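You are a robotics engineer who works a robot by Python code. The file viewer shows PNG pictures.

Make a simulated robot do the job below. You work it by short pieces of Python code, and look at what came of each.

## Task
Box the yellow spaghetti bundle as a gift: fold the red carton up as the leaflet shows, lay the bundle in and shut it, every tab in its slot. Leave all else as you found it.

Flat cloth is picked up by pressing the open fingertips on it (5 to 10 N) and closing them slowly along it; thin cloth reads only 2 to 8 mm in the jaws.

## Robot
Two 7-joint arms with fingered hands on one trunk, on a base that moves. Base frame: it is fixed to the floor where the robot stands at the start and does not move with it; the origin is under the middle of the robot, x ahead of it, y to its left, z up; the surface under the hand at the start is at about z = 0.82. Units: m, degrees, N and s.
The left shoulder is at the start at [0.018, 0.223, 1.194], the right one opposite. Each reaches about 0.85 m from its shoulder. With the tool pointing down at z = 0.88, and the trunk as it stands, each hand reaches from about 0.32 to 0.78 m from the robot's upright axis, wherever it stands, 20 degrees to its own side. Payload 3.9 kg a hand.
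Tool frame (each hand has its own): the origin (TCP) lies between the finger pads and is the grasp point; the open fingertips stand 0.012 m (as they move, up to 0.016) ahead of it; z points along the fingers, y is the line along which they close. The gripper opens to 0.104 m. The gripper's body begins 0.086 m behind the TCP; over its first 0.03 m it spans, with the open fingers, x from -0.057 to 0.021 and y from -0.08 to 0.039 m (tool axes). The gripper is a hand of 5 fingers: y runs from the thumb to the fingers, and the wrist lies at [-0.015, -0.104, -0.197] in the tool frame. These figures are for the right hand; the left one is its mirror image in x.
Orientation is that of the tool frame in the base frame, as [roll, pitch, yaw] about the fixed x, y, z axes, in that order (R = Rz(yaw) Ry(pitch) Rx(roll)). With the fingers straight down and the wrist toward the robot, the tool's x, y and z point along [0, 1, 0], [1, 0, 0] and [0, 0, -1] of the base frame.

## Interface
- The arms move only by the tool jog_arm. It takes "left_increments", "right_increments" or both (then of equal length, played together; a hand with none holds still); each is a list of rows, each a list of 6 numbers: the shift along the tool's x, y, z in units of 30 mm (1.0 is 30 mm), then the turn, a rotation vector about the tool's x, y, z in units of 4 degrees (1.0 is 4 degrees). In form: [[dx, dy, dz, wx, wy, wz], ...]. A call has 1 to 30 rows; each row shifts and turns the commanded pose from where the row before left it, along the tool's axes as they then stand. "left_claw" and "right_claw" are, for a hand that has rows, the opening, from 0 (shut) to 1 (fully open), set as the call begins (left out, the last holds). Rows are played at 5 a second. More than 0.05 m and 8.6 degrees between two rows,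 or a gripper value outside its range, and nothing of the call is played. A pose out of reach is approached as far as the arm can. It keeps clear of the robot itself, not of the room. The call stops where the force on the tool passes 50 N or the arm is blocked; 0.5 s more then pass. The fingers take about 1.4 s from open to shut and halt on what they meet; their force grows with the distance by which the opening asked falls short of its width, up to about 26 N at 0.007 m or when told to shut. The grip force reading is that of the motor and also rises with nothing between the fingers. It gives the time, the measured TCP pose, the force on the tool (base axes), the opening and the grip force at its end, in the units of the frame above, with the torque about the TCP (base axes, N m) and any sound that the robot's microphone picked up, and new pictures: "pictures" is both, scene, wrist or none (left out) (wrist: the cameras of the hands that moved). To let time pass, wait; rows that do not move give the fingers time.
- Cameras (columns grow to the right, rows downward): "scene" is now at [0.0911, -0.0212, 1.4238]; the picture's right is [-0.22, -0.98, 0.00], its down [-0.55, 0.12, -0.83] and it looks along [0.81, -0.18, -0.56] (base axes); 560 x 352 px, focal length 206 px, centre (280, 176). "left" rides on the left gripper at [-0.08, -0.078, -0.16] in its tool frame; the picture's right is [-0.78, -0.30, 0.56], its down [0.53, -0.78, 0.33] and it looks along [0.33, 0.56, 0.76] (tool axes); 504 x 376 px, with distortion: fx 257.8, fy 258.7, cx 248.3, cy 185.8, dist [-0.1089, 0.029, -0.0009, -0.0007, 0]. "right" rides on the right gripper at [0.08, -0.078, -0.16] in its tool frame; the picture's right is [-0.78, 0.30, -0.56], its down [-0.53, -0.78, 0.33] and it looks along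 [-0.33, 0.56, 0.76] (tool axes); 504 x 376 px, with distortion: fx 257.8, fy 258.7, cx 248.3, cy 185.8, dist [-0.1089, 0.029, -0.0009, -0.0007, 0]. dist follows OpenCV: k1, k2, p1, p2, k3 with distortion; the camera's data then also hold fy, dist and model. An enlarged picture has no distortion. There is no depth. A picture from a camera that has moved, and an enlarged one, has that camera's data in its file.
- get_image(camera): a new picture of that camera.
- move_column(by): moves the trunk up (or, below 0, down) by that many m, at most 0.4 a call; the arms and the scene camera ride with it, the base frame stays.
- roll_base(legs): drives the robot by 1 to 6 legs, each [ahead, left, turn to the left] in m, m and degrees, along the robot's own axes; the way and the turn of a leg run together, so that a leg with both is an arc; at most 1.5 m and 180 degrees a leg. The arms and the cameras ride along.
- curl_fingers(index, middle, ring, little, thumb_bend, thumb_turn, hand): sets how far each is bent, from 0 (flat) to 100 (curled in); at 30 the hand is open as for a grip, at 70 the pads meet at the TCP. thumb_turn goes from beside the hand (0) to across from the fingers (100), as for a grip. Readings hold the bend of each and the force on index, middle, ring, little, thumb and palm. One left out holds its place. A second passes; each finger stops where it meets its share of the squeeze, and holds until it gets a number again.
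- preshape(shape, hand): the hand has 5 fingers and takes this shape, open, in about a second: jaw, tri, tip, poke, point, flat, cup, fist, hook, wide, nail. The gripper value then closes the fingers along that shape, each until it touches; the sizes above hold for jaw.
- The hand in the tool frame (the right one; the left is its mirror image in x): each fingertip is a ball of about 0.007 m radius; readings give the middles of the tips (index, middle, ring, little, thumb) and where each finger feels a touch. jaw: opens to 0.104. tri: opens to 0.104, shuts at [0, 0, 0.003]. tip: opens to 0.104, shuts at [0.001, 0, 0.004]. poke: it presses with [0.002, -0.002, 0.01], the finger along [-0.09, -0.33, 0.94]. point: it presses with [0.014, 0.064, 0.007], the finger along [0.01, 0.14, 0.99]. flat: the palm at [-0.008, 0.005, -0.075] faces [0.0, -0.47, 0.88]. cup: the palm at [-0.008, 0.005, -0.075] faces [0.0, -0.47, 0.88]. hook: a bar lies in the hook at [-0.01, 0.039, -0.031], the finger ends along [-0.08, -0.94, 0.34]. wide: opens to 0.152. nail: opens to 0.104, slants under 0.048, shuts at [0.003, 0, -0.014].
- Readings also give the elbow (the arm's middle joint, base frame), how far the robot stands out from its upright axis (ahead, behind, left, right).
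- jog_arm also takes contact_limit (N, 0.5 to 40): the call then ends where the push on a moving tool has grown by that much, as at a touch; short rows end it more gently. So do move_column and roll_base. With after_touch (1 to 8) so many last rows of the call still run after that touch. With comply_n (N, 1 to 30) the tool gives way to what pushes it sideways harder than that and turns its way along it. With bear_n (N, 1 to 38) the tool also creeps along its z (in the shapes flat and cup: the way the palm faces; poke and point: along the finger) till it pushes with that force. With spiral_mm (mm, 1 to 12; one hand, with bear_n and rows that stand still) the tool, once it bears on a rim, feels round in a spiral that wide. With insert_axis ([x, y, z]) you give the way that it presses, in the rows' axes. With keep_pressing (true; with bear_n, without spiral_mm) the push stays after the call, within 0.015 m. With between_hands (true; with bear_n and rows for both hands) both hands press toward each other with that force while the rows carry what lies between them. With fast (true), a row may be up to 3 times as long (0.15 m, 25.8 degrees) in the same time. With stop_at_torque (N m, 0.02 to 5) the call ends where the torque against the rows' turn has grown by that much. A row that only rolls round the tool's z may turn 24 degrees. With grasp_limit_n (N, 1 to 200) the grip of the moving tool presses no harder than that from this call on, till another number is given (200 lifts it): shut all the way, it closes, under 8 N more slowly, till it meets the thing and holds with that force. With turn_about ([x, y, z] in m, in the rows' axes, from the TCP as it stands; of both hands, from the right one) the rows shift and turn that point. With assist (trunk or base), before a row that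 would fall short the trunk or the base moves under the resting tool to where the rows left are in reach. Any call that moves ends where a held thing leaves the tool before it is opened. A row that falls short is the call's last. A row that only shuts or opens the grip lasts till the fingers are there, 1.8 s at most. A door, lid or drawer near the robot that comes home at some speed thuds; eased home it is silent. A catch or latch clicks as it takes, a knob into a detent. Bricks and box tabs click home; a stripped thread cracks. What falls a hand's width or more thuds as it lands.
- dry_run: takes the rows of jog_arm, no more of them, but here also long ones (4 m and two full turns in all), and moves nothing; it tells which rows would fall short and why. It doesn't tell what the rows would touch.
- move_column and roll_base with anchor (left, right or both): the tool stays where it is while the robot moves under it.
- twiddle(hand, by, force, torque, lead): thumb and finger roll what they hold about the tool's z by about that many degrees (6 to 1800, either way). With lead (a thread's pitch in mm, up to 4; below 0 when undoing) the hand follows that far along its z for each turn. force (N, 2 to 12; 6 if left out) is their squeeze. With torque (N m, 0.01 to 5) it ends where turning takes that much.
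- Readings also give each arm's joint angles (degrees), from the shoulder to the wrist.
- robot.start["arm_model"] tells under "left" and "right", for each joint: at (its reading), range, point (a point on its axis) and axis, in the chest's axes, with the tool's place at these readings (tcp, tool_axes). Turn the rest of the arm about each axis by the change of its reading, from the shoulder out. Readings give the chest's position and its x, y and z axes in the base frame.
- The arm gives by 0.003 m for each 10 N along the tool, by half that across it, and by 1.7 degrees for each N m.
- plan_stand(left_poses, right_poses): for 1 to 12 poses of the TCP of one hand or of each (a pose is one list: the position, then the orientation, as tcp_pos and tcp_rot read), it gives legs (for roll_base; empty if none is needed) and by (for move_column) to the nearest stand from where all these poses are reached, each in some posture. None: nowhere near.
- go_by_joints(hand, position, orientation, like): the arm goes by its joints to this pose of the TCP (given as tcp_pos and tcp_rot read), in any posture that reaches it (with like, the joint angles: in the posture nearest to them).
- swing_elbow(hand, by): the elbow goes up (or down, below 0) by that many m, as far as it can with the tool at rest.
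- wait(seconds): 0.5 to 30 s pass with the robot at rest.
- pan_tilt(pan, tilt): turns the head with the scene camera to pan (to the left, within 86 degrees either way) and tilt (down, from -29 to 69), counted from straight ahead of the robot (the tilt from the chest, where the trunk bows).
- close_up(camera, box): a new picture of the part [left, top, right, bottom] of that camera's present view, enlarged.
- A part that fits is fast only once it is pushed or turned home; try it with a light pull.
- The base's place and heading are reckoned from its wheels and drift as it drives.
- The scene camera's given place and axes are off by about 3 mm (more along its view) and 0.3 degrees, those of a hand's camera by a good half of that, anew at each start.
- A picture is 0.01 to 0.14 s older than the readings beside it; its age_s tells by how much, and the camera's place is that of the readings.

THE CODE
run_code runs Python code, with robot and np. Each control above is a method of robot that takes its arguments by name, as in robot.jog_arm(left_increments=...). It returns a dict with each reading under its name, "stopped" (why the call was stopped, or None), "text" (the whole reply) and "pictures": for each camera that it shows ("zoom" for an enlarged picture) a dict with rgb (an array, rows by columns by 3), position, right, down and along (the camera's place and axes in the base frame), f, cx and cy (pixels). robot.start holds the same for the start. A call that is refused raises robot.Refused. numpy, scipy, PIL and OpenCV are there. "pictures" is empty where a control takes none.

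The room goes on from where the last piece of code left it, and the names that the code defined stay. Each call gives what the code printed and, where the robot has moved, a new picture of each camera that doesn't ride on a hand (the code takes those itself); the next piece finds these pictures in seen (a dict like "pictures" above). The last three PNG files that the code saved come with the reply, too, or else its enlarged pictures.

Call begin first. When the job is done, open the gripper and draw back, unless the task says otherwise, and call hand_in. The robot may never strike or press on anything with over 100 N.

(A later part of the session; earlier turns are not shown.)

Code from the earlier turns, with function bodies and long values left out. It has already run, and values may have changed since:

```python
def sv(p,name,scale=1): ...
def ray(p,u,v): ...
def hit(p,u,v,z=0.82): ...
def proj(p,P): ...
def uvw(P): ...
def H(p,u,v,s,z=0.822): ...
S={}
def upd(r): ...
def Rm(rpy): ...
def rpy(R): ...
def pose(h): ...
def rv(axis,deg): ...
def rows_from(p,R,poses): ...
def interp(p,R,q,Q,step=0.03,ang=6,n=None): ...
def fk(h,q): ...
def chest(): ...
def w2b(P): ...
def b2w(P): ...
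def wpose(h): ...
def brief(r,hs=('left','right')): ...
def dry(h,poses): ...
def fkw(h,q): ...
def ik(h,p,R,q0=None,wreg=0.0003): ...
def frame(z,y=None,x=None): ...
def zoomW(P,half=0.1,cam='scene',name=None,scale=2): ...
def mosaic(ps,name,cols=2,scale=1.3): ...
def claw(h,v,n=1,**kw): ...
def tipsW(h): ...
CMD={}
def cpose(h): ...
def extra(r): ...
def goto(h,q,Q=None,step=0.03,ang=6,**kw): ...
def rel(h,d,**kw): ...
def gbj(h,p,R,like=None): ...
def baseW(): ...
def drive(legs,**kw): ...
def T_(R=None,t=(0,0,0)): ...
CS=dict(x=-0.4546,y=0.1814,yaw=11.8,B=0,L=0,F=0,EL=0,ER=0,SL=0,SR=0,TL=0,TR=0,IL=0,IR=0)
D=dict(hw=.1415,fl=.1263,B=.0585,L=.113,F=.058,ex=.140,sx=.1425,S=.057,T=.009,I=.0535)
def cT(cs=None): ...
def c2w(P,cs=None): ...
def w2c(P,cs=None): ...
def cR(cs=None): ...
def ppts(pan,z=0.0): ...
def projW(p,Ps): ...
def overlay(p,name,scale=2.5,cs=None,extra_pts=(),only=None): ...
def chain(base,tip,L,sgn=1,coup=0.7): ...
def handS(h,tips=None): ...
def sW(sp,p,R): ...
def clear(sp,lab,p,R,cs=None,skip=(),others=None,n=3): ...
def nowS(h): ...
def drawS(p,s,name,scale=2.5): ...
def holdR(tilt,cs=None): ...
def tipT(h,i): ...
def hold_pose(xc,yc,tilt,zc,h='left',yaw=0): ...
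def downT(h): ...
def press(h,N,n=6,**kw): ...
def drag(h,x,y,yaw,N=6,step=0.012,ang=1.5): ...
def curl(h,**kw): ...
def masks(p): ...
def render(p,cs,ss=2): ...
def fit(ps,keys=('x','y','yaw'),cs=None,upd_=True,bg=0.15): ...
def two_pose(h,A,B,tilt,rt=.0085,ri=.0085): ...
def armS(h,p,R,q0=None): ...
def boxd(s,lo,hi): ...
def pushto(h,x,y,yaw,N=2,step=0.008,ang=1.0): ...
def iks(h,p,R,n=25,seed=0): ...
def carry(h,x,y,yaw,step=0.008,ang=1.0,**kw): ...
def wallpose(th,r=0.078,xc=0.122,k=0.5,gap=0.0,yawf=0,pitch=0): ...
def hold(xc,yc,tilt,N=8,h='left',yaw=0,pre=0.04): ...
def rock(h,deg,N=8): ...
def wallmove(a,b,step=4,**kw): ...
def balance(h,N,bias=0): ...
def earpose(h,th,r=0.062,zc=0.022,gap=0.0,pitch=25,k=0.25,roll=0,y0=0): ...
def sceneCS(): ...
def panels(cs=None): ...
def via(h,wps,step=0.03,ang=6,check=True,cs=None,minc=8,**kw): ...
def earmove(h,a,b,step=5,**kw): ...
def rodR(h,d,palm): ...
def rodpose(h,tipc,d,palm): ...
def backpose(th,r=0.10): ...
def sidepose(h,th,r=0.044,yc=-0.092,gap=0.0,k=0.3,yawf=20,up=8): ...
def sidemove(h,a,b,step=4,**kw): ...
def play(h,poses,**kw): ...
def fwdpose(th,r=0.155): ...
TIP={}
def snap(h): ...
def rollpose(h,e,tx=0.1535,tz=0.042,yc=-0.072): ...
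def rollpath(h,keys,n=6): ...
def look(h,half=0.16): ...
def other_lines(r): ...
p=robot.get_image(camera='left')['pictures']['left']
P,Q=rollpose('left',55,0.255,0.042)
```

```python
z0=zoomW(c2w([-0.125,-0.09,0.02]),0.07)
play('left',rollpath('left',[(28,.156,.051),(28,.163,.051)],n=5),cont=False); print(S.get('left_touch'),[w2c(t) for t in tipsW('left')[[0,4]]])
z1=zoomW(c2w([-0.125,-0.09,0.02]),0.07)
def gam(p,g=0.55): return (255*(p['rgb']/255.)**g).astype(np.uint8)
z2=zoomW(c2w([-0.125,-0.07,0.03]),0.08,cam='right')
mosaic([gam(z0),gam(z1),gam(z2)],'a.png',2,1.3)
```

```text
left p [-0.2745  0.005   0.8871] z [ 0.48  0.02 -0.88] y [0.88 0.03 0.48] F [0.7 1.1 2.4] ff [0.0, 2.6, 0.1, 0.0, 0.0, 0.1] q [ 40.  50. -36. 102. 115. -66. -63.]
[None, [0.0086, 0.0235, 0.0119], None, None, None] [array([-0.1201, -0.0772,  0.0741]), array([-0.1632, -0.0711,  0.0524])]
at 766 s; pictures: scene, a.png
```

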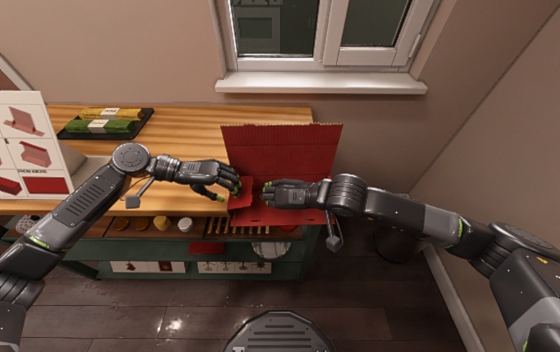

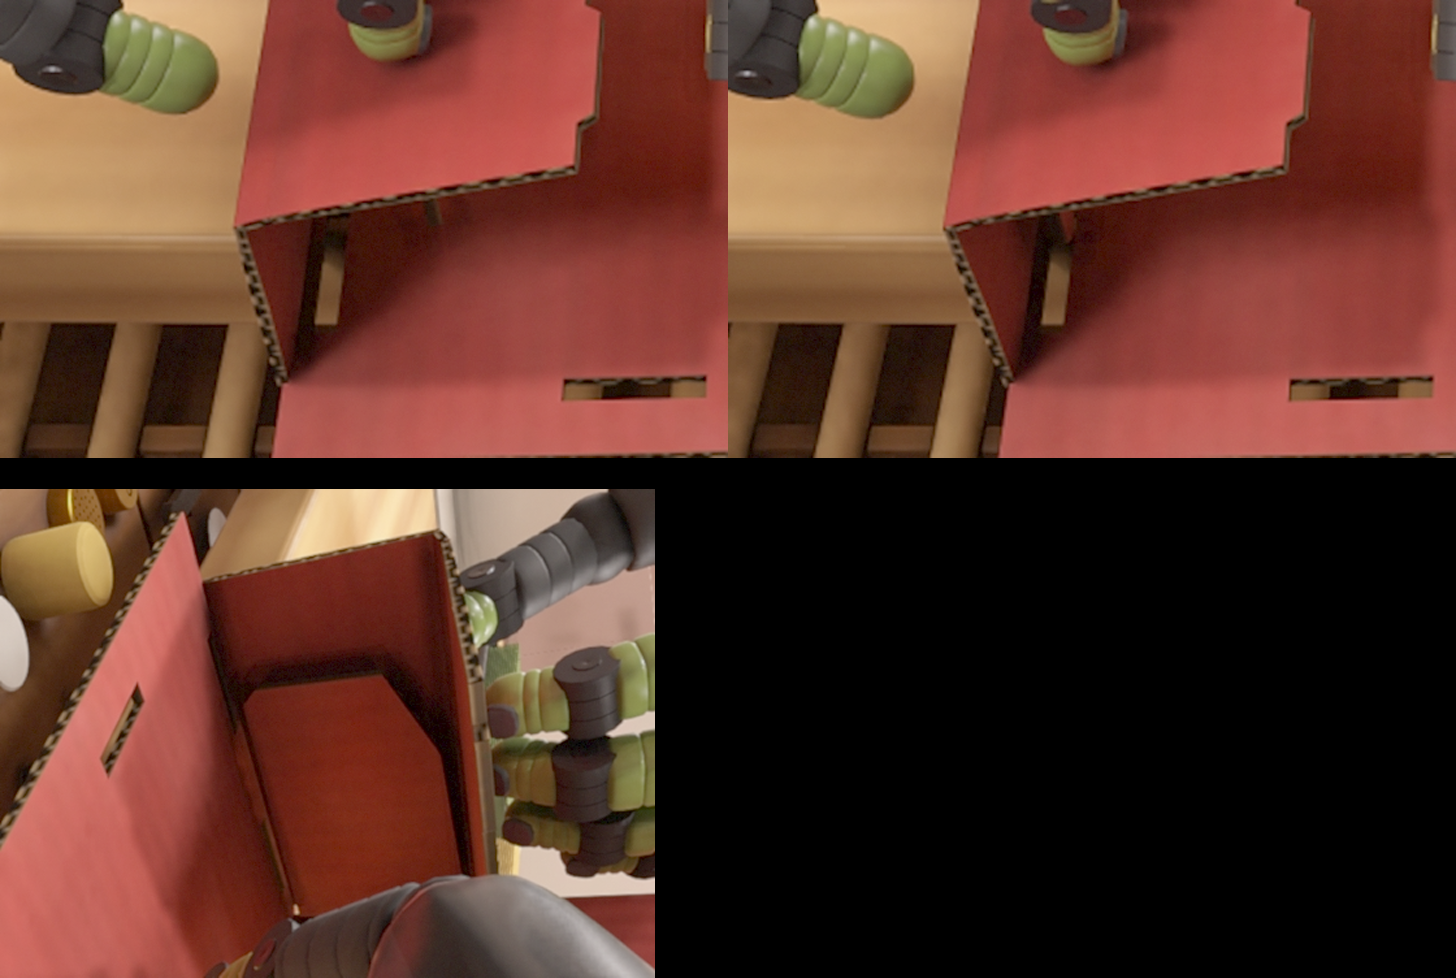

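```python
play('left',rollpath('left',[(28,.163,.051),(14,.161,.048),(0,.157,.041)],n=8),cont=False,contact_limit=8); print(S.get('left_touch'),[w2c(t) for t in tipsW('left')[[0,4]]])
z1=zoomW(c2w([-0.125,-0.08,0.03]),0.09); z2=zoomW(c2w([-0.125,-0.07,0.03]),0.08,cam='right')
mosaic([gam(z1),gam(z2)],'a.png',2,1.4)
```

```text
left p [-0.2636  0.0061  0.8659] z [ 0.01  0.   -1.  ] y [1.   0.03 0.01] F [ 0.4 -0.4  2.7] ff [0.0, 2.7, 0.0, 0.1, 0.0, 0.1] q [ 57.  45. -52. 106.  90. -76. -39.]
[None, [0.014, 0.0234, 0.0117], None, None, None] [array([-0.1084, -0.0764,  0.0414]), array([-0.1566, -0.0703,  0.0425])]
at 773 s; pictures: scene, a.png
```

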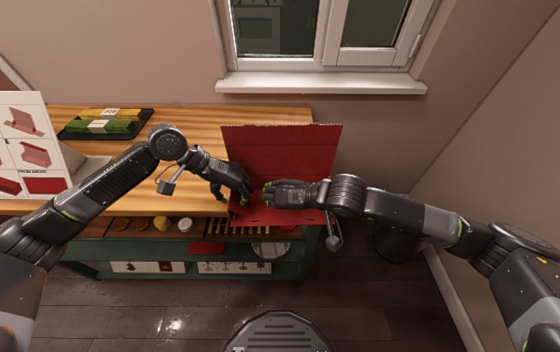

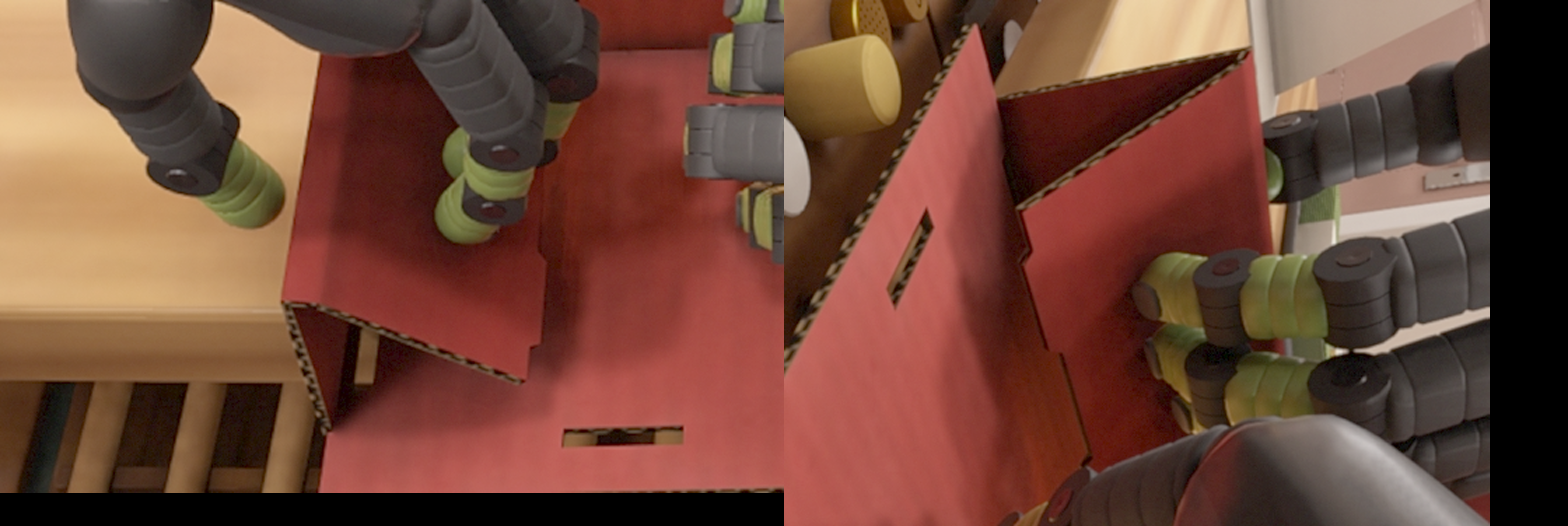

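```python
play('left',rollpath('left',[(0,.157,.041),(0,.158,.028)],n=7),cont=False,contact_limit=8); print([w2c(t) for t in tipsW('left')[[0,1,4]]])
r=rel('left',cR()@np.array([-0.002,0,0.0]),step=0.0007,claw=0.22,cont=False); print([w2c(t) for t in tipsW('left')[[0,1,4]]]); other_lines(r)
z1=zoomW(c2w([-0.125,-0.08,0.03]),0.09)
r=rel('left',cR()@np.array([-0.002,0,0.002]),step=0.0005,claw=0.0,grasp_limit_n=18,cont=False); print(S['left_finger_gap'],[w2c(t) for t in tipsW('left')[[0,1,4]]]); other_lines(r)
z2=zoomW(c2w([-0.125,-0.08,0.03]),0.09)
mosaic([gam(z1),gam(z2)],'a.png',2,1.4)
```

```text
left p [-0.2646  0.0047  0.8532] z [ 0.01 -0.   -1.  ] y [1.   0.03 0.01] F [1.7 0.2 1.8] ff [0.3, 1.7, 0.0, 0.1, 0.0, 0.0] q [ 56.  45. -52. 105.  90. -75. -40.]
[array([-0.1074, -0.0786,  0.0297]), array([-0.1082, -0.0605,  0.0274]), array([-0.1577, -0.0717,  0.0298])]
left p [-0.2668  0.0047  0.8526] z [ 0.01  0.   -1.  ] y [1.   0.03 0.01] F [2.6 0.6 0. ] ff [1.3, 1.5, 0.0, 0.1, 0.1, 0.0] q [ 56.  45. -52. 106.  90. -75. -40.]
[array([-0.1149, -0.0781,  0.0283]), array([-0.115 , -0.0605,  0.0282]), array([-0.1508, -0.0721,  0.0302])]
["left joints allow a turn about the tool's z of: [150.0, -110.0]"]
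left p [-0.2688  0.0049  0.853 ] z [ 0.01 -0.   -1.  ] y [1.   0.03 0.01] F [ 3.7  0.3 -0.2] ff [8.5, 5.6, 2.2, 0.0, 13.6, 0.0] q [ 56.  45. -52. 105.  90. -75. -40.]
0.0176 [array([-0.1193, -0.0759,  0.0287]), array([-0.1185, -0.0594,  0.0283]), array([-0.1501, -0.072 ,  0.0307])]
["left joints allow a turn about the tool's z of: [150.0, -110.0]"]
at 782 s; pictures: scene, a.png
```

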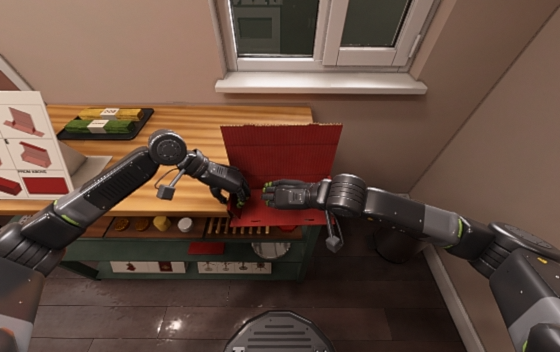

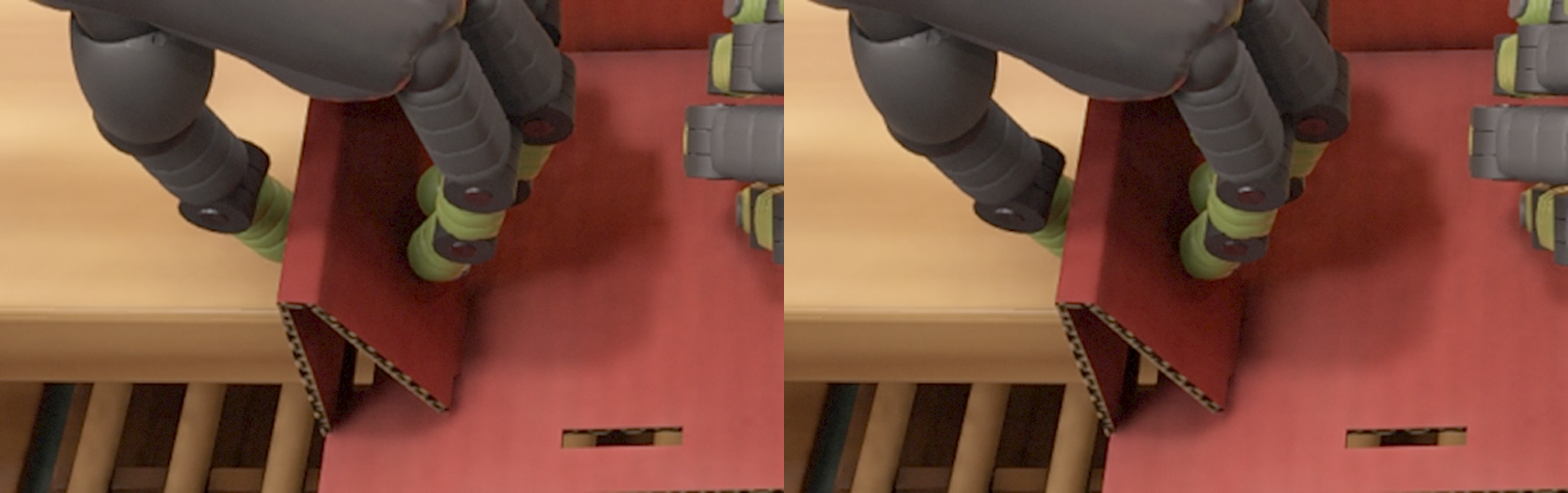

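```python
r=rel('left',cR()@np.array([-0.002,0,0.003]),step=0.0005,claw=0.0,grasp_limit_n=200,cont=False); other_lines(r)
r=upd(robot.wait(seconds=1)); print(S['left_finger_gap'],[w2c(t) for t in tipsW('left')[[0,1,4]]]); brief(r); other_lines(r)
z2=zoomW(c2w([-0.125,-0.08,0.03]),0.09); z1=zoomW(c2w([-0.125,-0.07,0.03]),0.08,cam='right')
mosaic([gam(z2),gam(z1)],'a.png',2,1.4)
```

```text
left p [-0.2732  0.0068  0.8535] z [ 0.   -0.01 -1.  ] y [1.   0.03 0.  ] F [ 0.7  0.6 -9. ] ff [11.1, 5.2, 1.4, 2.4, 19.5, 0.0] q [ 56.  46. -52. 105.  90. -75. -41.]
["left joints allow a turn about the tool's z of: [150.0, -110.0]"]
0.0096 [array([-0.1295, -0.076 ,  0.0307]), array([-0.1287, -0.0602,  0.0301]), array([-0.1472, -0.0706,  0.0316])]
left p [-0.2733  0.0069  0.8533] z [-0.   -0.01 -1.  ] y [ 1.    0.03 -0.  ] F [ 0.8  1.3 -7.4] ff [11.1, 4.8, 2.5, 2.1, 19.5, 0.0] q [ 56.  46. -52. 105.  90. -75. -41.]
right p [-0.1192  0.0282  0.8332] z [-0.06  0.58 -0.81] y [-1.   -0.03  0.06] F [-1.9 -0.7 14.6] ff [11.7, 0.0, 0.0, 0.0, 2.7, 0.1] q [  55.   39.  -70.  119. -137.   48.  155.]
[]
at 788 s; pictures: scene, a.png
```

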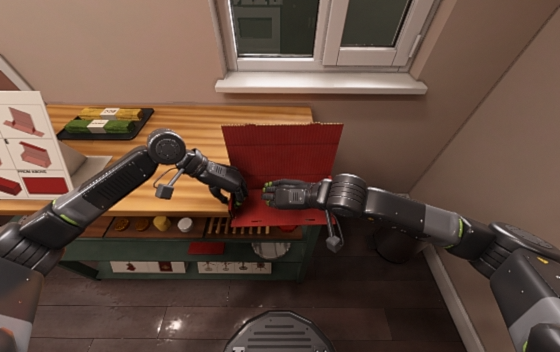

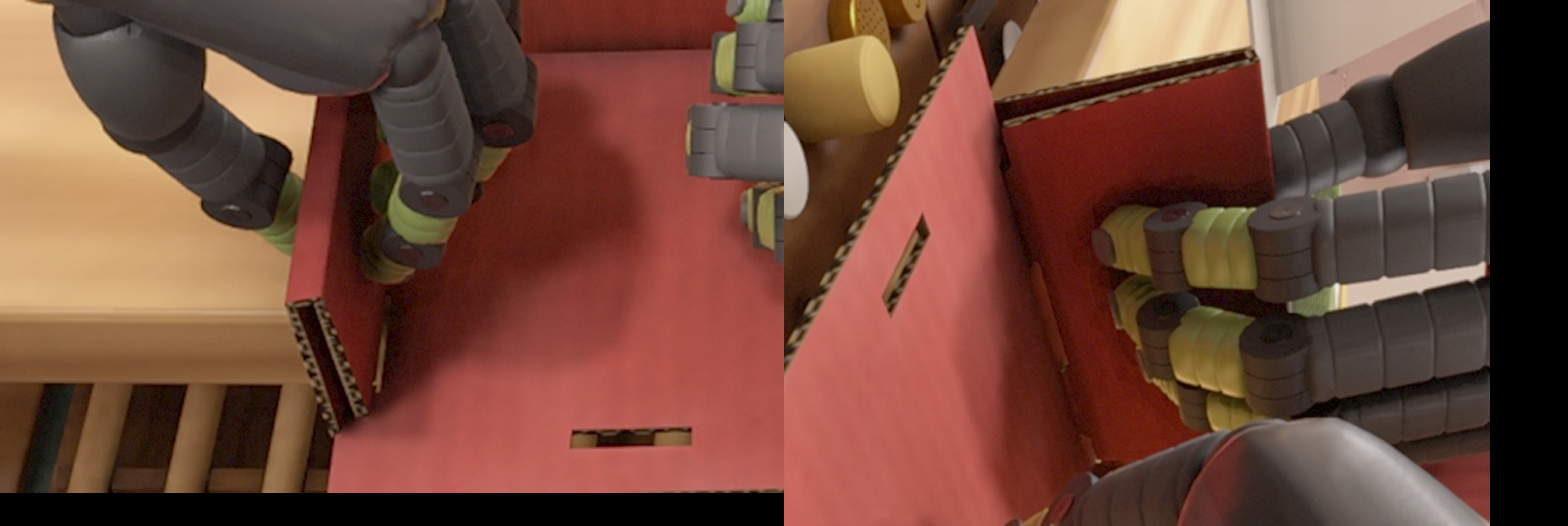

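```python
r=rel('left',[0,0,-0.004],step=0.0007,cont=False); other_lines(r)
r=claw('left',0.14,n=3); other_lines(r); brief(r,('left',)); print(S['left_finger_gap'])
z2=zoomW(c2w([-0.125,-0.08,0.03]),0.09); z1=zoomW(c2w([-0.125,-0.07,0.03]),0.08,cam='right')
mosaic([gam(z2),gam(z1)],'a.png',2,1.4)
```

```text
left p [-0.2724  0.0051  0.8524] z [ 0. -0. -1.] y [1.   0.03 0.  ] F [-1.1  0.6  0.3] ff [10.6, 4.2, 4.0, 1.5, 21.8, 0.0] q [ 56.  46. -52. 105.  90. -75. -41.]
["left joints allow a turn about the tool's z of: [150.0, -110.0]"]
["left joints allow a turn about the tool's z of: [150.0, -110.0]", 'heard: click, click']
left p [-0.2709  0.0061  0.8539] z [ 0.  0. -1.] y [1.   0.03 0.  ] F [ 1.3 -0.8  0.5] ff [1.5, 0.1, 1.0, 0.0, 0.6, 0.0] q [ 56.  46. -52. 105.  90. -75. -41.]
heard click, click
0.0124
at 794 s; pictures: scene, a.png
```

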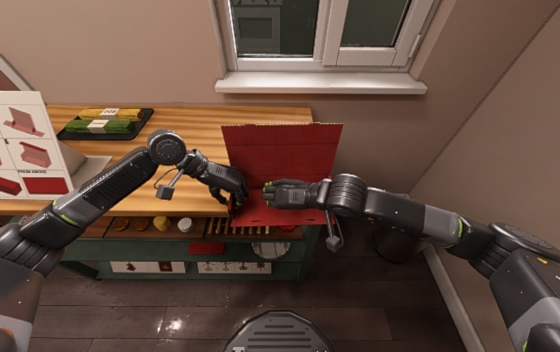

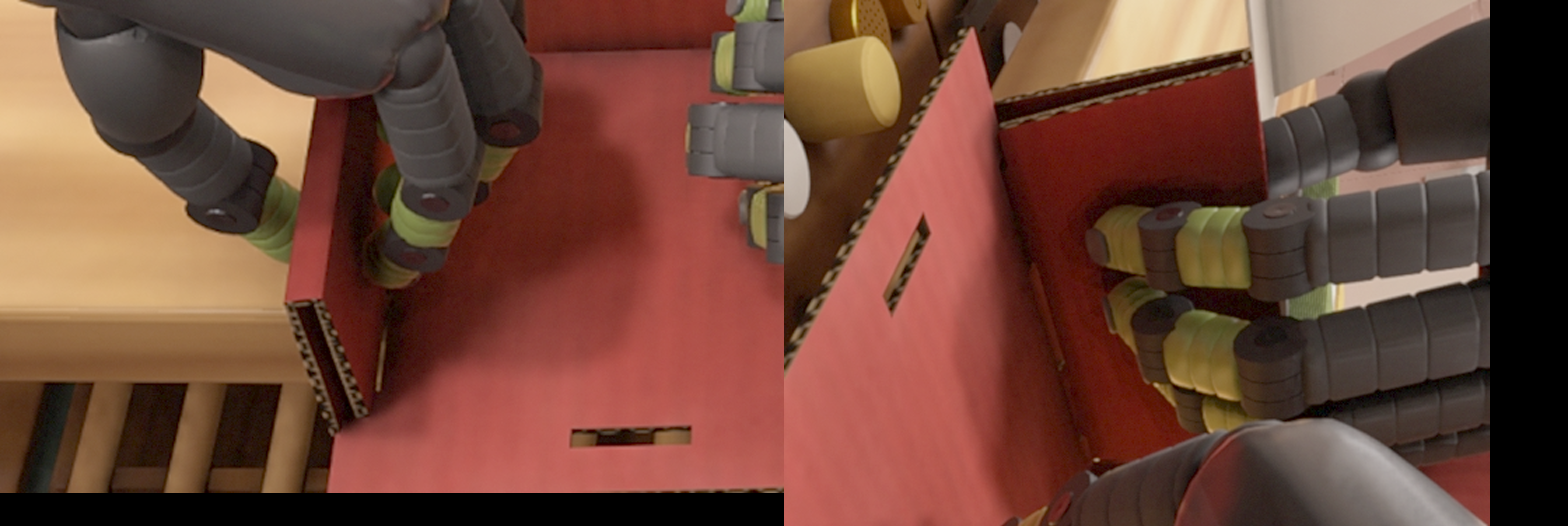

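```python
D['T']=0.0055; D['S']=0.056; D['sx']=0.1405; D['I']=0.053
CS.update(SL=90,TL=90,IL=90,EL=90); CS['x']+=0.0015
CMD.pop('right',None); rel('right',[0,-0.015,0.035],step=0.015,quiet=True); CMD.pop('right',None); rel('right',[0,-0.03,0.08],quiet=True); rel('right',[0.20,0.03,0.04])
CMD.pop('left',None)
claw('left',0.0,n=2,grasp_limit_n=12); brief({},('left',))
carry('left',-0.20,0.155,0,step=0.008)
r=claw('left',0.35,n=2); other_lines(r)
CMD.pop('left',None); rel('left',[0,0,0.07],step=0.012,quiet=True); rel('left',[-0.06,-0.05,0.04])
drive([[0.05,0.02,0]])
pz=zoomW(c2w([0.0,0.0,0.07]),0.30); cs=fit([pz],keys=('x','y','yaw','B'),cs=sceneCS(),bg=0.1,upd_=False); overlay(pz,'a.png',2.4,cs)
p=robot.get_image(camera='left')['pictures']['left']; CS.update(cs); CS['y']+=0.0045; overlay(p,'b.png',2)
```

```text
right p [0.0837 0.0156 0.981 ] z [-0.03  0.57 -0.82] y [-1.   -0.02  0.03] F [-0.6  0.3  0.3] ff [0.0, 0.1, 0.0, 0.1, 0.0, 0.0] q [ 58.  74. -44. 125. -85.  53. 123.]
left p [-0.272   0.0054  0.8526] z [ 0.  0. -1.] y [1.   0.03 0.  ] F [-0.2 -0.1  0.3] ff [4.9, 2.0, 0.2, 1.0, 7.8, 0.1] q [ 56.  46. -52. 105.  90. -75. -41.]
left p [-0.3415  0.0834  0.8525] z [ 0.  0. -1.] y [1.   0.01 0.  ] F [-0.5  1.  -0.6] ff [5.7, 1.6, 0.1, 1.0, 8.4, 0.0] q [ 60.  43. -50.  83.  96. -82. -60.]
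["left joints allow a turn about the tool's z of: [120.0, -210.0]"]
left p [-0.4027  0.034   0.9617] z [ 0.  0. -1.] y [1.   0.01 0.  ] F [0.7 0.4 0.6] ff [0.0, 0.1, 0.0, 0.1, 0.1, 0.0] q [ 66.  56. -43.  94. 106. -92. -54.]
None base (array([-0.1602, -0.3711,  0.    ]), np.float64(-0.1603568175534491))
{'x': -0.2037, 'y': 0.1613, 'yaw': 2.9, 'B': 88.4} cost 679
at 811 s; pictures: scene, a.png, b.png
```

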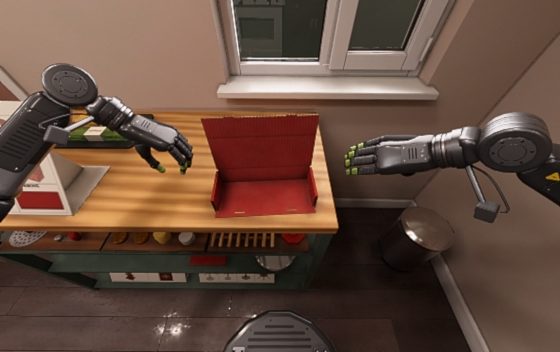

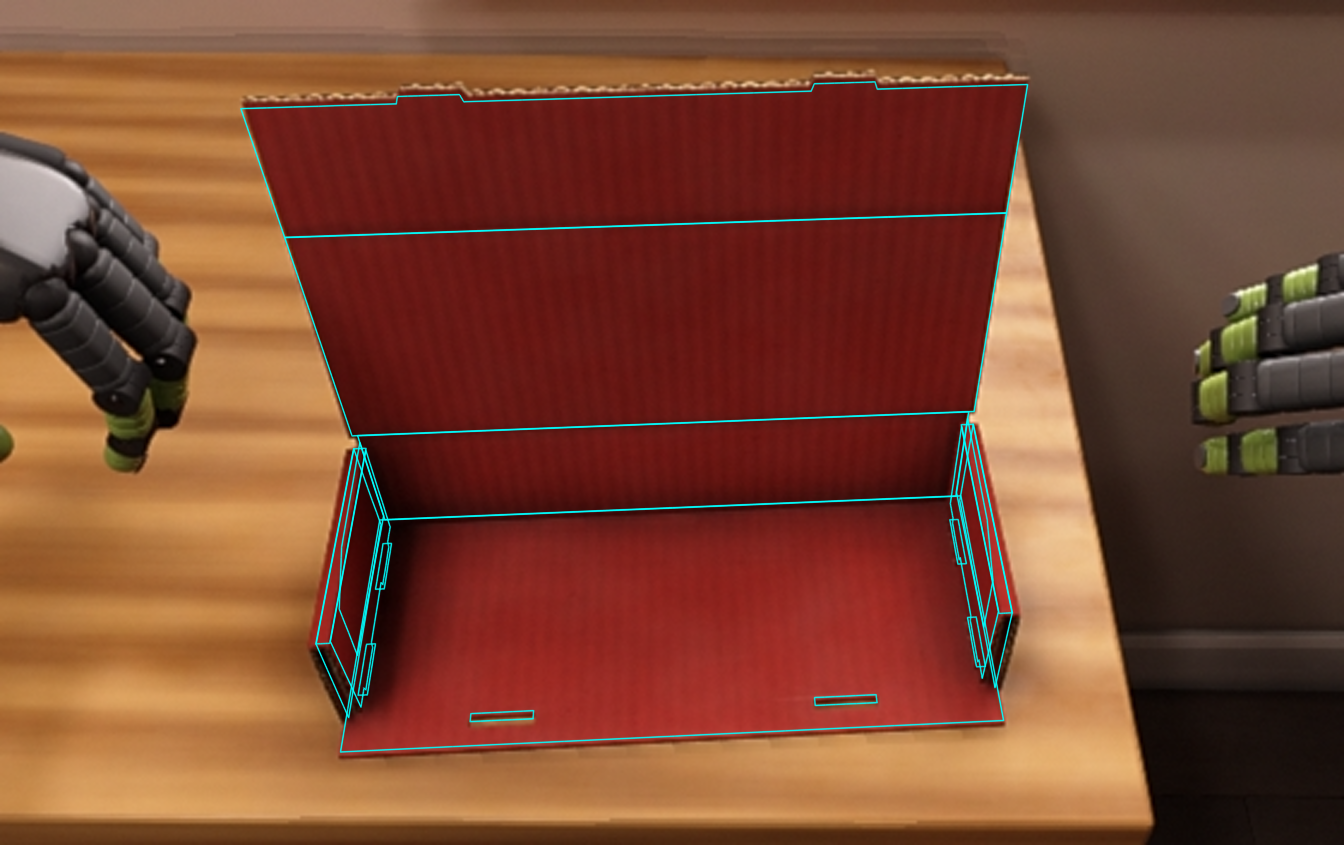

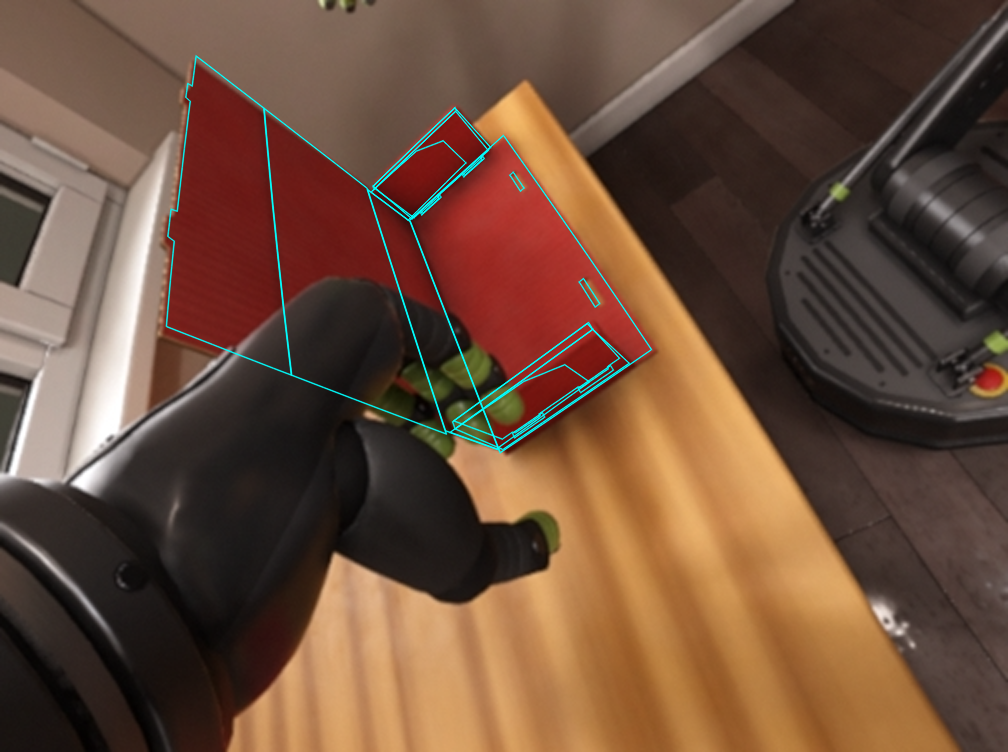

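```python
upd(robot.preshape(shape='tip',hand='right')); claw('right',0.445,n=3,grasp_limit_n=200); snap('right'); print(TIP['right'])
def crease():
    T=panels()['F'][0]; T=panels(dict(CS,F=0))['F'][0]; return w2c(T[:3,:3]@np.array([0,0,0.0015])+T[:3,3])
CF=crease()+[0,0,0.002]; print(CF)
def twist(phi,extra=0.0,xin=0.124,tips=None):
    tips=TIP['right'] if tips is None else tips
    s=np.linalg.norm((tips[0]-tips[4])[:2]); f=np.radians(phi)
    r=np.interp(phi,[0,60,90,125],[.044,.046,.047,.047])
    Tt=np.array([-np.sin(f),np.cos(f)])*r+np.array([np.cos(f),np.sin(f)])*(0.0105+extra)
    iy=-0.0085-extra; Ii=np.array([iy,Tt[1]-np.sqrt(s*s-(Tt[0]-iy)**2)])
    d=Ii-Tt; ang=np.degrees(np.arctan2(d[0],-d[1])); v=tips[0]-tips[4]; a0=np.degrees(np.arctan2(v[0],v[1]))
    Q=cR()@rv([1,0,0],ang-a0)@frame([-1,0,0],y=[0,0,-1])
    return c2w([xin,CF[1]+Tt[0],CF[2]+Tt[1]])-Q@tips[4],Q
PH,QH=hold_pose(0.03,-0.075,50,0.002,'left') 
spP,labP=handS('right'); q=None
for phi,ex_ in((0,.007),(0,0),(30,0),(60,0),(90,0),(122,0)):
    P,Q=twist(phi,ex_); q,er,_,pts=ik('right',P,Q,np.array([70,40,-70,60,-50,70,-80.]) if q is None else q)
    print(phi,np.round(Q[:,1],2),w2c(P+Q@TIP['right'][0])-CF,clear(spP,labP,P,Q,dict(CS,F=phi),skip=('index3','thumb3'),n=3),np.round(q),round(er,3))
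```

```text
[[-0.0002  0.0299  0.0035]
 [-0.0092 -0.0047 -0.0463]
 [-0.0249 -0.0077 -0.055 ]
 [-0.0359 -0.0084 -0.0624]
 [-0.0005 -0.0306  0.0031]]
[0.     0.0029 0.1765]
0 [ 0.03 -0.55 -0.84] [ 0.1236 -0.0155 -0.0067] [(9.3, 'L', 'index2'), (11.5, 'F', 'middle2'), (91.4, 'TR', 'index2')] [ 92.  33. -89.  57. -32.  90. -52.] 0.0
0 [ 0.02 -0.32 -0.95] [ 0.1236 -0.0085 -0.0134] [(0.5, 'L', 'index2'), (2.1, 'F', 'thumb2'), (84.8, 'TR', 'index2')] [ 90.  38. -84.  67. -40.  80. -59.] 0.0
30 [-0.    0.08 -1.  ] [ 0.1236 -0.0085 -0.0161] [(-2.1, 'L', 'index2'), (4.6, 'F', 'thumb2'), (83.4, 'TR', 'index2')] [ 82.  46. -74.  84. -55.  66. -66.] 0.0
60 [-0.02  0.43 -0.9 ] [ 0.1236 -0.0085 -0.0225] [(-4.1, 'L', 'index2'), (7.1, 'F', 'thumb2'), (76.5, 'TR', 'ring1')] [ 71.  51. -64.  96. -68.  53. -75.] 0.0
90 [-0.03  0.63 -0.77] [ 0.1236 -0.0085 -0.0362] [(-5.3, 'L', 'index2'), (10.0, 'F', 'thumb2'), (58.4, 'TR', 'ring1')] [ 61.  52. -58. 101. -75.  43. -84.] 0.0
122 [-0.03  0.61 -0.8 ] [ 0.1236 -0.0085 -0.0639] [(-5.5, 'L', 'index2'), (12.4, 'F', 'thumb2'), (34.9, 'TR', 'ring1')] [ 58.  51. -58. 100. -75.  43. -86.] 0.0
at 814 s; pictures: scene
```

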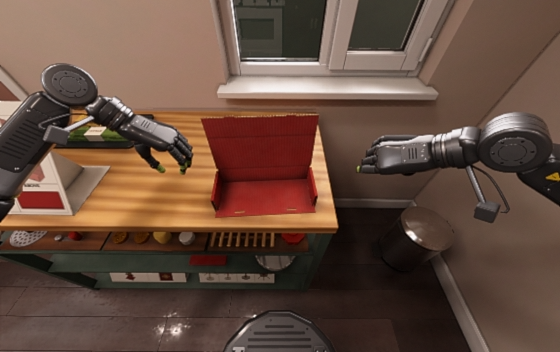

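```python
claw('left',1.0,n=2,grasp_limit_n=200)
PH,QH=hold_pose(0.035,-0.075,45,0.002,'left'); spH,labH=handS('left')
print(clear(spH,labH,PH,QH,dict(CS,F=122,L=8),skip=('index','thumb3','middle3'),n=4))
via('left',[([-0.36,0.03,0.99],QH),(PH+[0,-0.02,0.10],QH)])
hold(0.035,-0.075,45,N=14,h='left',pre=0.03); balance('left',18,3)
P,Q=twist(0,0.007)
via('right',[([0.12,0.09,1.02],cpose('right')[1]),(P+[0.09,-0.01,0],Q),(P+[0.04,0.002,0],Q)])
p=robot.get_image(camera='right')['pictures']['right']; overlay(p,'b.png',2)
```

```text
[(14.2, 'floor', 'thumb2'), (17.2, 'table', 'thumb2'), (26.1, 'IR', 'middle2'), (32.1, 'TR', 'middle1')]
min clear (38.9, 'L', 'little3') at 0 / 15
left p [-0.1637  0.0733  0.9362] z [-0.01  0.71 -0.71] y [1.   0.05 0.03] F [ 0.5 -0.  -0.4] ff [0.1, 0.0, 0.0, 0.0, 0.1, 0.1] q [ 53.  30. -55. 130.  34. -72. -23.]
left p [-0.1644  0.0927  0.8308] z [-0.01  0.72 -0.7 ] y [1.   0.05 0.04] F [-2.2 -1.5 17.5] ff [7.2, 0.0, 0.1, 0.0, 9.7, 0.1] q [ 42.  32. -60. 120.  23. -54. -27.]
left p [-0.1626  0.0929  0.8302] z [-0.    0.71 -0.7 ] y [1.   0.05 0.05] F [-0.6  0.8 17.8] ff [11.4, 0.0, 0.1, 0.0, 6.7, 0.0] q [ 41.  32. -60. 120.  23. -54. -27.]
min clear (18.5, 'F', 'thumb3') at 27 / 28
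right p [-0.0368  0.1791  1.0146] z [-1.   -0.05  0.  ] y [ 0.02 -0.55 -0.84] F [0.2 0.2 0.4] ff [0.0, 0.0, 0.1, 0.1, 0.0, 0.1] q [ 77.  30. -51.  53. -59. 106. -45.]
at 840 s; pictures: scene, b.png
```

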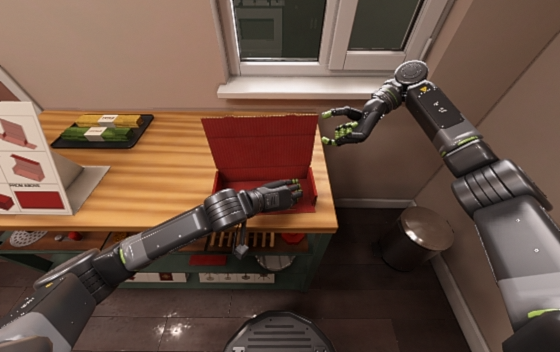

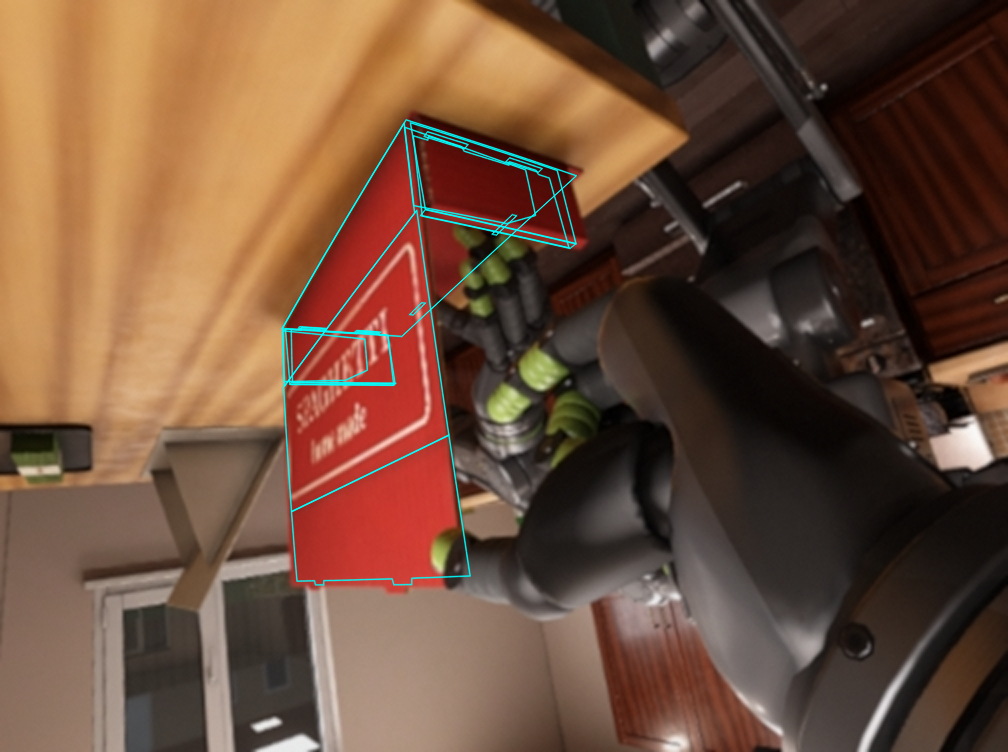

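```python
CMD.pop('right',None)
goto('right',P,Q,step=0.005,contact_limit=2)
def tw(a,b,step=4,**kw):
    n=max(1,int(np.ceil(abs(b-a)/step)))
    r=play('right',[twist(t) for t in np.linspace(a,b,n+1)],cont=False,**kw); t=tipsW('right'); print('   index',w2c(t[0])-CF,'thumb',w2c(t[4])-CF,S['right_fingertips'][0],S['right_fingertips'][4],S['left_finger forces']); return r
goto('right',*twist(0),step=0.002,ang=3)
tw(0,18,3); tw(18,35,3)
p=robot.get_image(camera='right')['pictures']['right']; overlay(p,'b.png',2,dict(CS,F=30))
pz=zoomW(c2w([0.08,0.0,0.14]),0.2); overlay(pz,'a.png',2,dict(sceneCS(),F=30))
```

```text
right p [-0.0776  0.1777  1.0155] z [-1.   -0.05 -0.01] y [ 0.03 -0.55 -0.84] F [-0.4 -0.1 -0.1] ff [0.0, 0.0, 0.1, 0.0, 0.0, 0.1] q [ 77.  27. -52.  56. -59. 102. -41.]
right p [-0.0774  0.1783  1.0117] z [-1.   -0.05 -0.  ] y [ 0.02 -0.32 -0.95] F [-0.  -0.8  0.9] ff [0.3, 0.1, 0.0, 0.0, 0.4, 0.0] q [ 74.  31. -50.  66. -64.  94. -49.]
right p [-0.0759  0.1696  1.011 ] z [-1.   -0.05 -0.  ] y [ 0.01 -0.1  -1.  ] F [ 0.7 -4.7  1.1] ff [8.5, 0.1, 0.0, 0.1, 4.7, 0.0] q [ 70.  36. -48.  77. -69.  85. -54.]
   index [ 0.124  -0.0096 -0.0147] thumb [0.1241 0.0002 0.0444] [-0.0011, 0.0292, 0.0039] [0.0027, -0.0306, 0.0036] [12.3, 0.0, 0.0, 0.0, 5.0, 0.1]
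right p [-0.0758  0.1606  1.0092] z [-1.   -0.05 -0.  ] y [-0.    0.11 -0.99] F [-0.9 -4.3  0.7] ff [13.4, 0.1, 0.0, 0.0, 8.2, 0.1] q [ 66.  40. -48.  86. -72.  76. -60.]
heard click, click
  !! heard: click, click
   index [ 0.1237 -0.0109 -0.0163] thumb [ 0.1248 -0.0173  0.0435] [0.0005, 0.029, 0.0038] [0.0008, -0.0312, 0.0026] [11.7, 0.0, 0.0, 0.1, 5.3, 0.1]
at 850 s; pictures: scene, b.png, a.png
```

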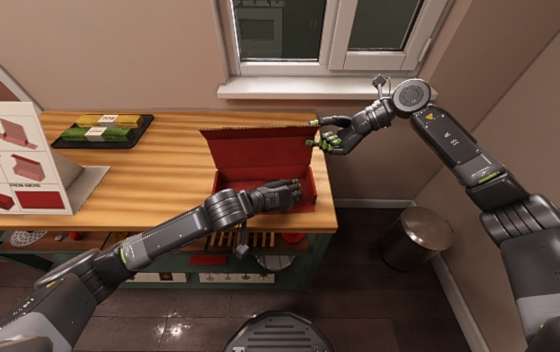

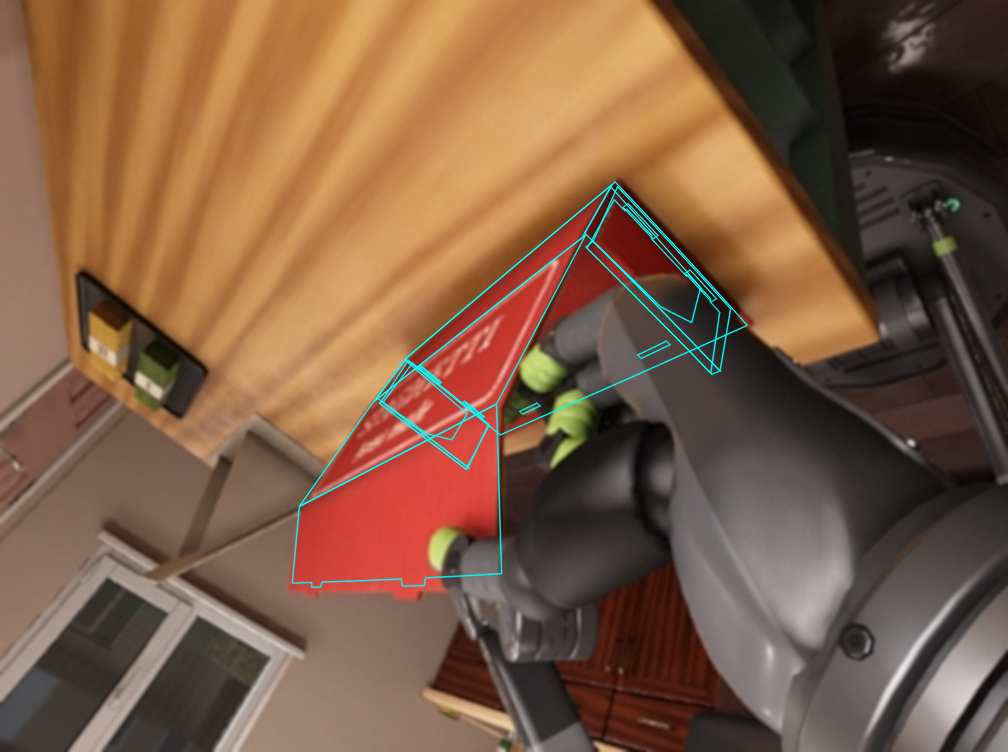

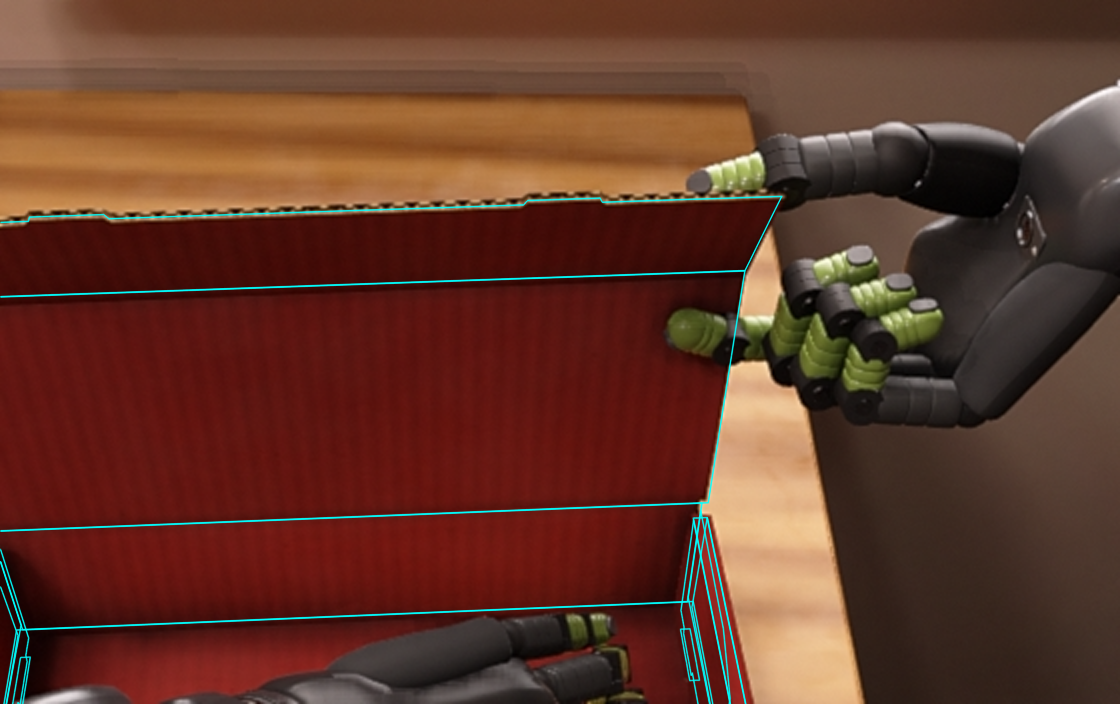

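```python
z1=zoomW(c2w([0.13,-0.06,0.03]),0.085); z2=zoomW(c2w([-0.13,-0.06,0.03]),0.085)
z3=zoomW(c2w([0.13,-0.06,0.03]),0.08,cam='left'); z4=zoomW(c2w([0.14,-0.03,0.04]),0.08,cam='right')
mosaic([gam(z) for z in(z1,z2,z3,z4)],'a.png',2,1.3)
```

```text
at 853 s; pictures: a.png
```

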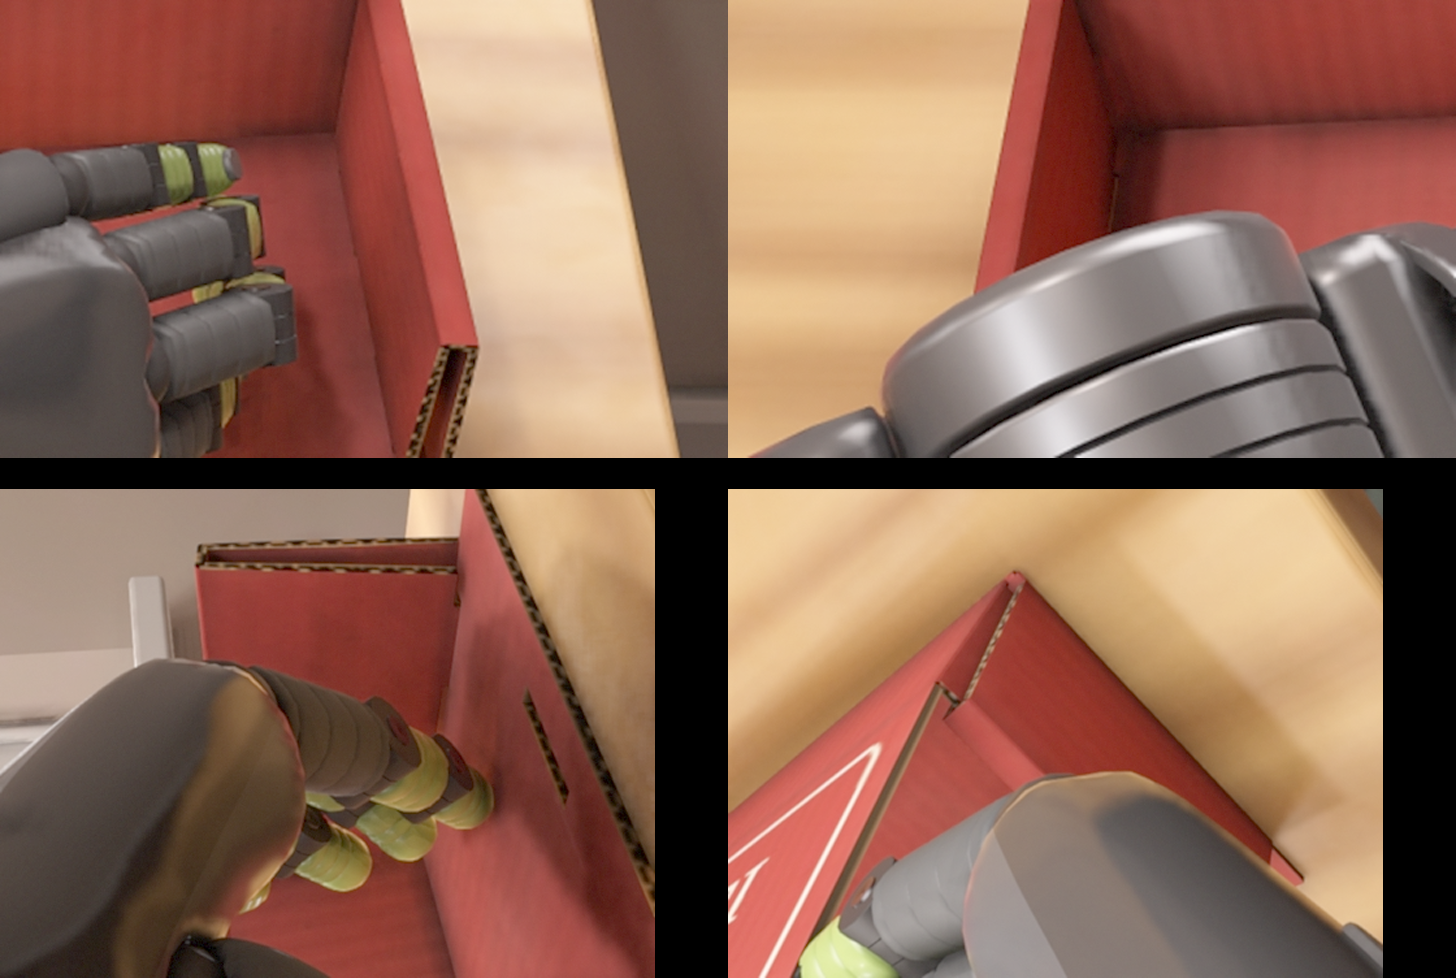

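```python
_twist=twist
LEAN=[0.0]
def twist(phi,extra=0.0,xin=0.124,lean=None):
    P,Q=_twist(phi,extra,xin); lean=LEAN[0] if lean is None else lean
    piv=c2w([0,0.0016,0.0615]); Rr=cR()@rv([1,0,0],lean)@cR().T
    return piv+Rr@(P-piv),Rr@Q
play('right',[twist(35,lean=l) for l in np.linspace(0,10,6)[1:]],cont=False); LEAN[0]=10
tw(35,62); tw(62,92)
p=robot.get_image(camera='right')['pictures']['right']; overlay(p,'b.png',2,dict(CS,F=88,L=10))
pz=zoomW(c2w([0.08,0.0,0.14]),0.2); overlay(pz,'a.png',2,dict(sceneCS(),F=88,L=10))
```

```text
right p [-0.0734  0.1404  1.0057] z [-1.   -0.05 -0.  ] y [-0.01  0.29 -0.96] F [-1.6 -1.3  0.7] ff [7.8, 0.0, 0.0, 0.0, 5.9, 0.1] q [ 61.  45. -46.  96. -76.  68. -64.]
right p [-0.0736  0.1317  0.9983] z [-1.   -0.05 -0.  ] y [-0.03  0.58 -0.81] F [-0.2 -4.   3.7] ff [9.8, 0.1, 0.0, 0.1, 6.5, 0.1] q [ 53.  48. -43. 104. -83.  55. -75.]
   index [ 0.125  -0.0267 -0.0214] thumb [ 0.125  -0.0623  0.0272] [0.0003, 0.0285, 0.0034] [-0.0002, -0.0317, 0.0031] [11.7, 0.1, 0.1, 0.0, 5.4, 0.0]
right p [-0.0759  0.1318  0.9756] z [-1.   -0.05 -0.  ] y [-0.03  0.76 -0.65] F [ 0.1  0.6 -0.5] ff [0.0, 0.0, 0.1, 0.1, 0.0, 0.1] q [ 45.  49. -41. 107. -87.  44. -88.]
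   index [ 0.121  -0.0198 -0.0413] thumb [ 0.1228 -0.0677 -0.0025] [0.0, 0.031, 0.005] [-0.0015, -0.0306, 0.0029] [12.0, 0.0, 0.1, 0.0, 6.0, 0.0]
at 863 s; pictures: scene, b.png, a.png
```

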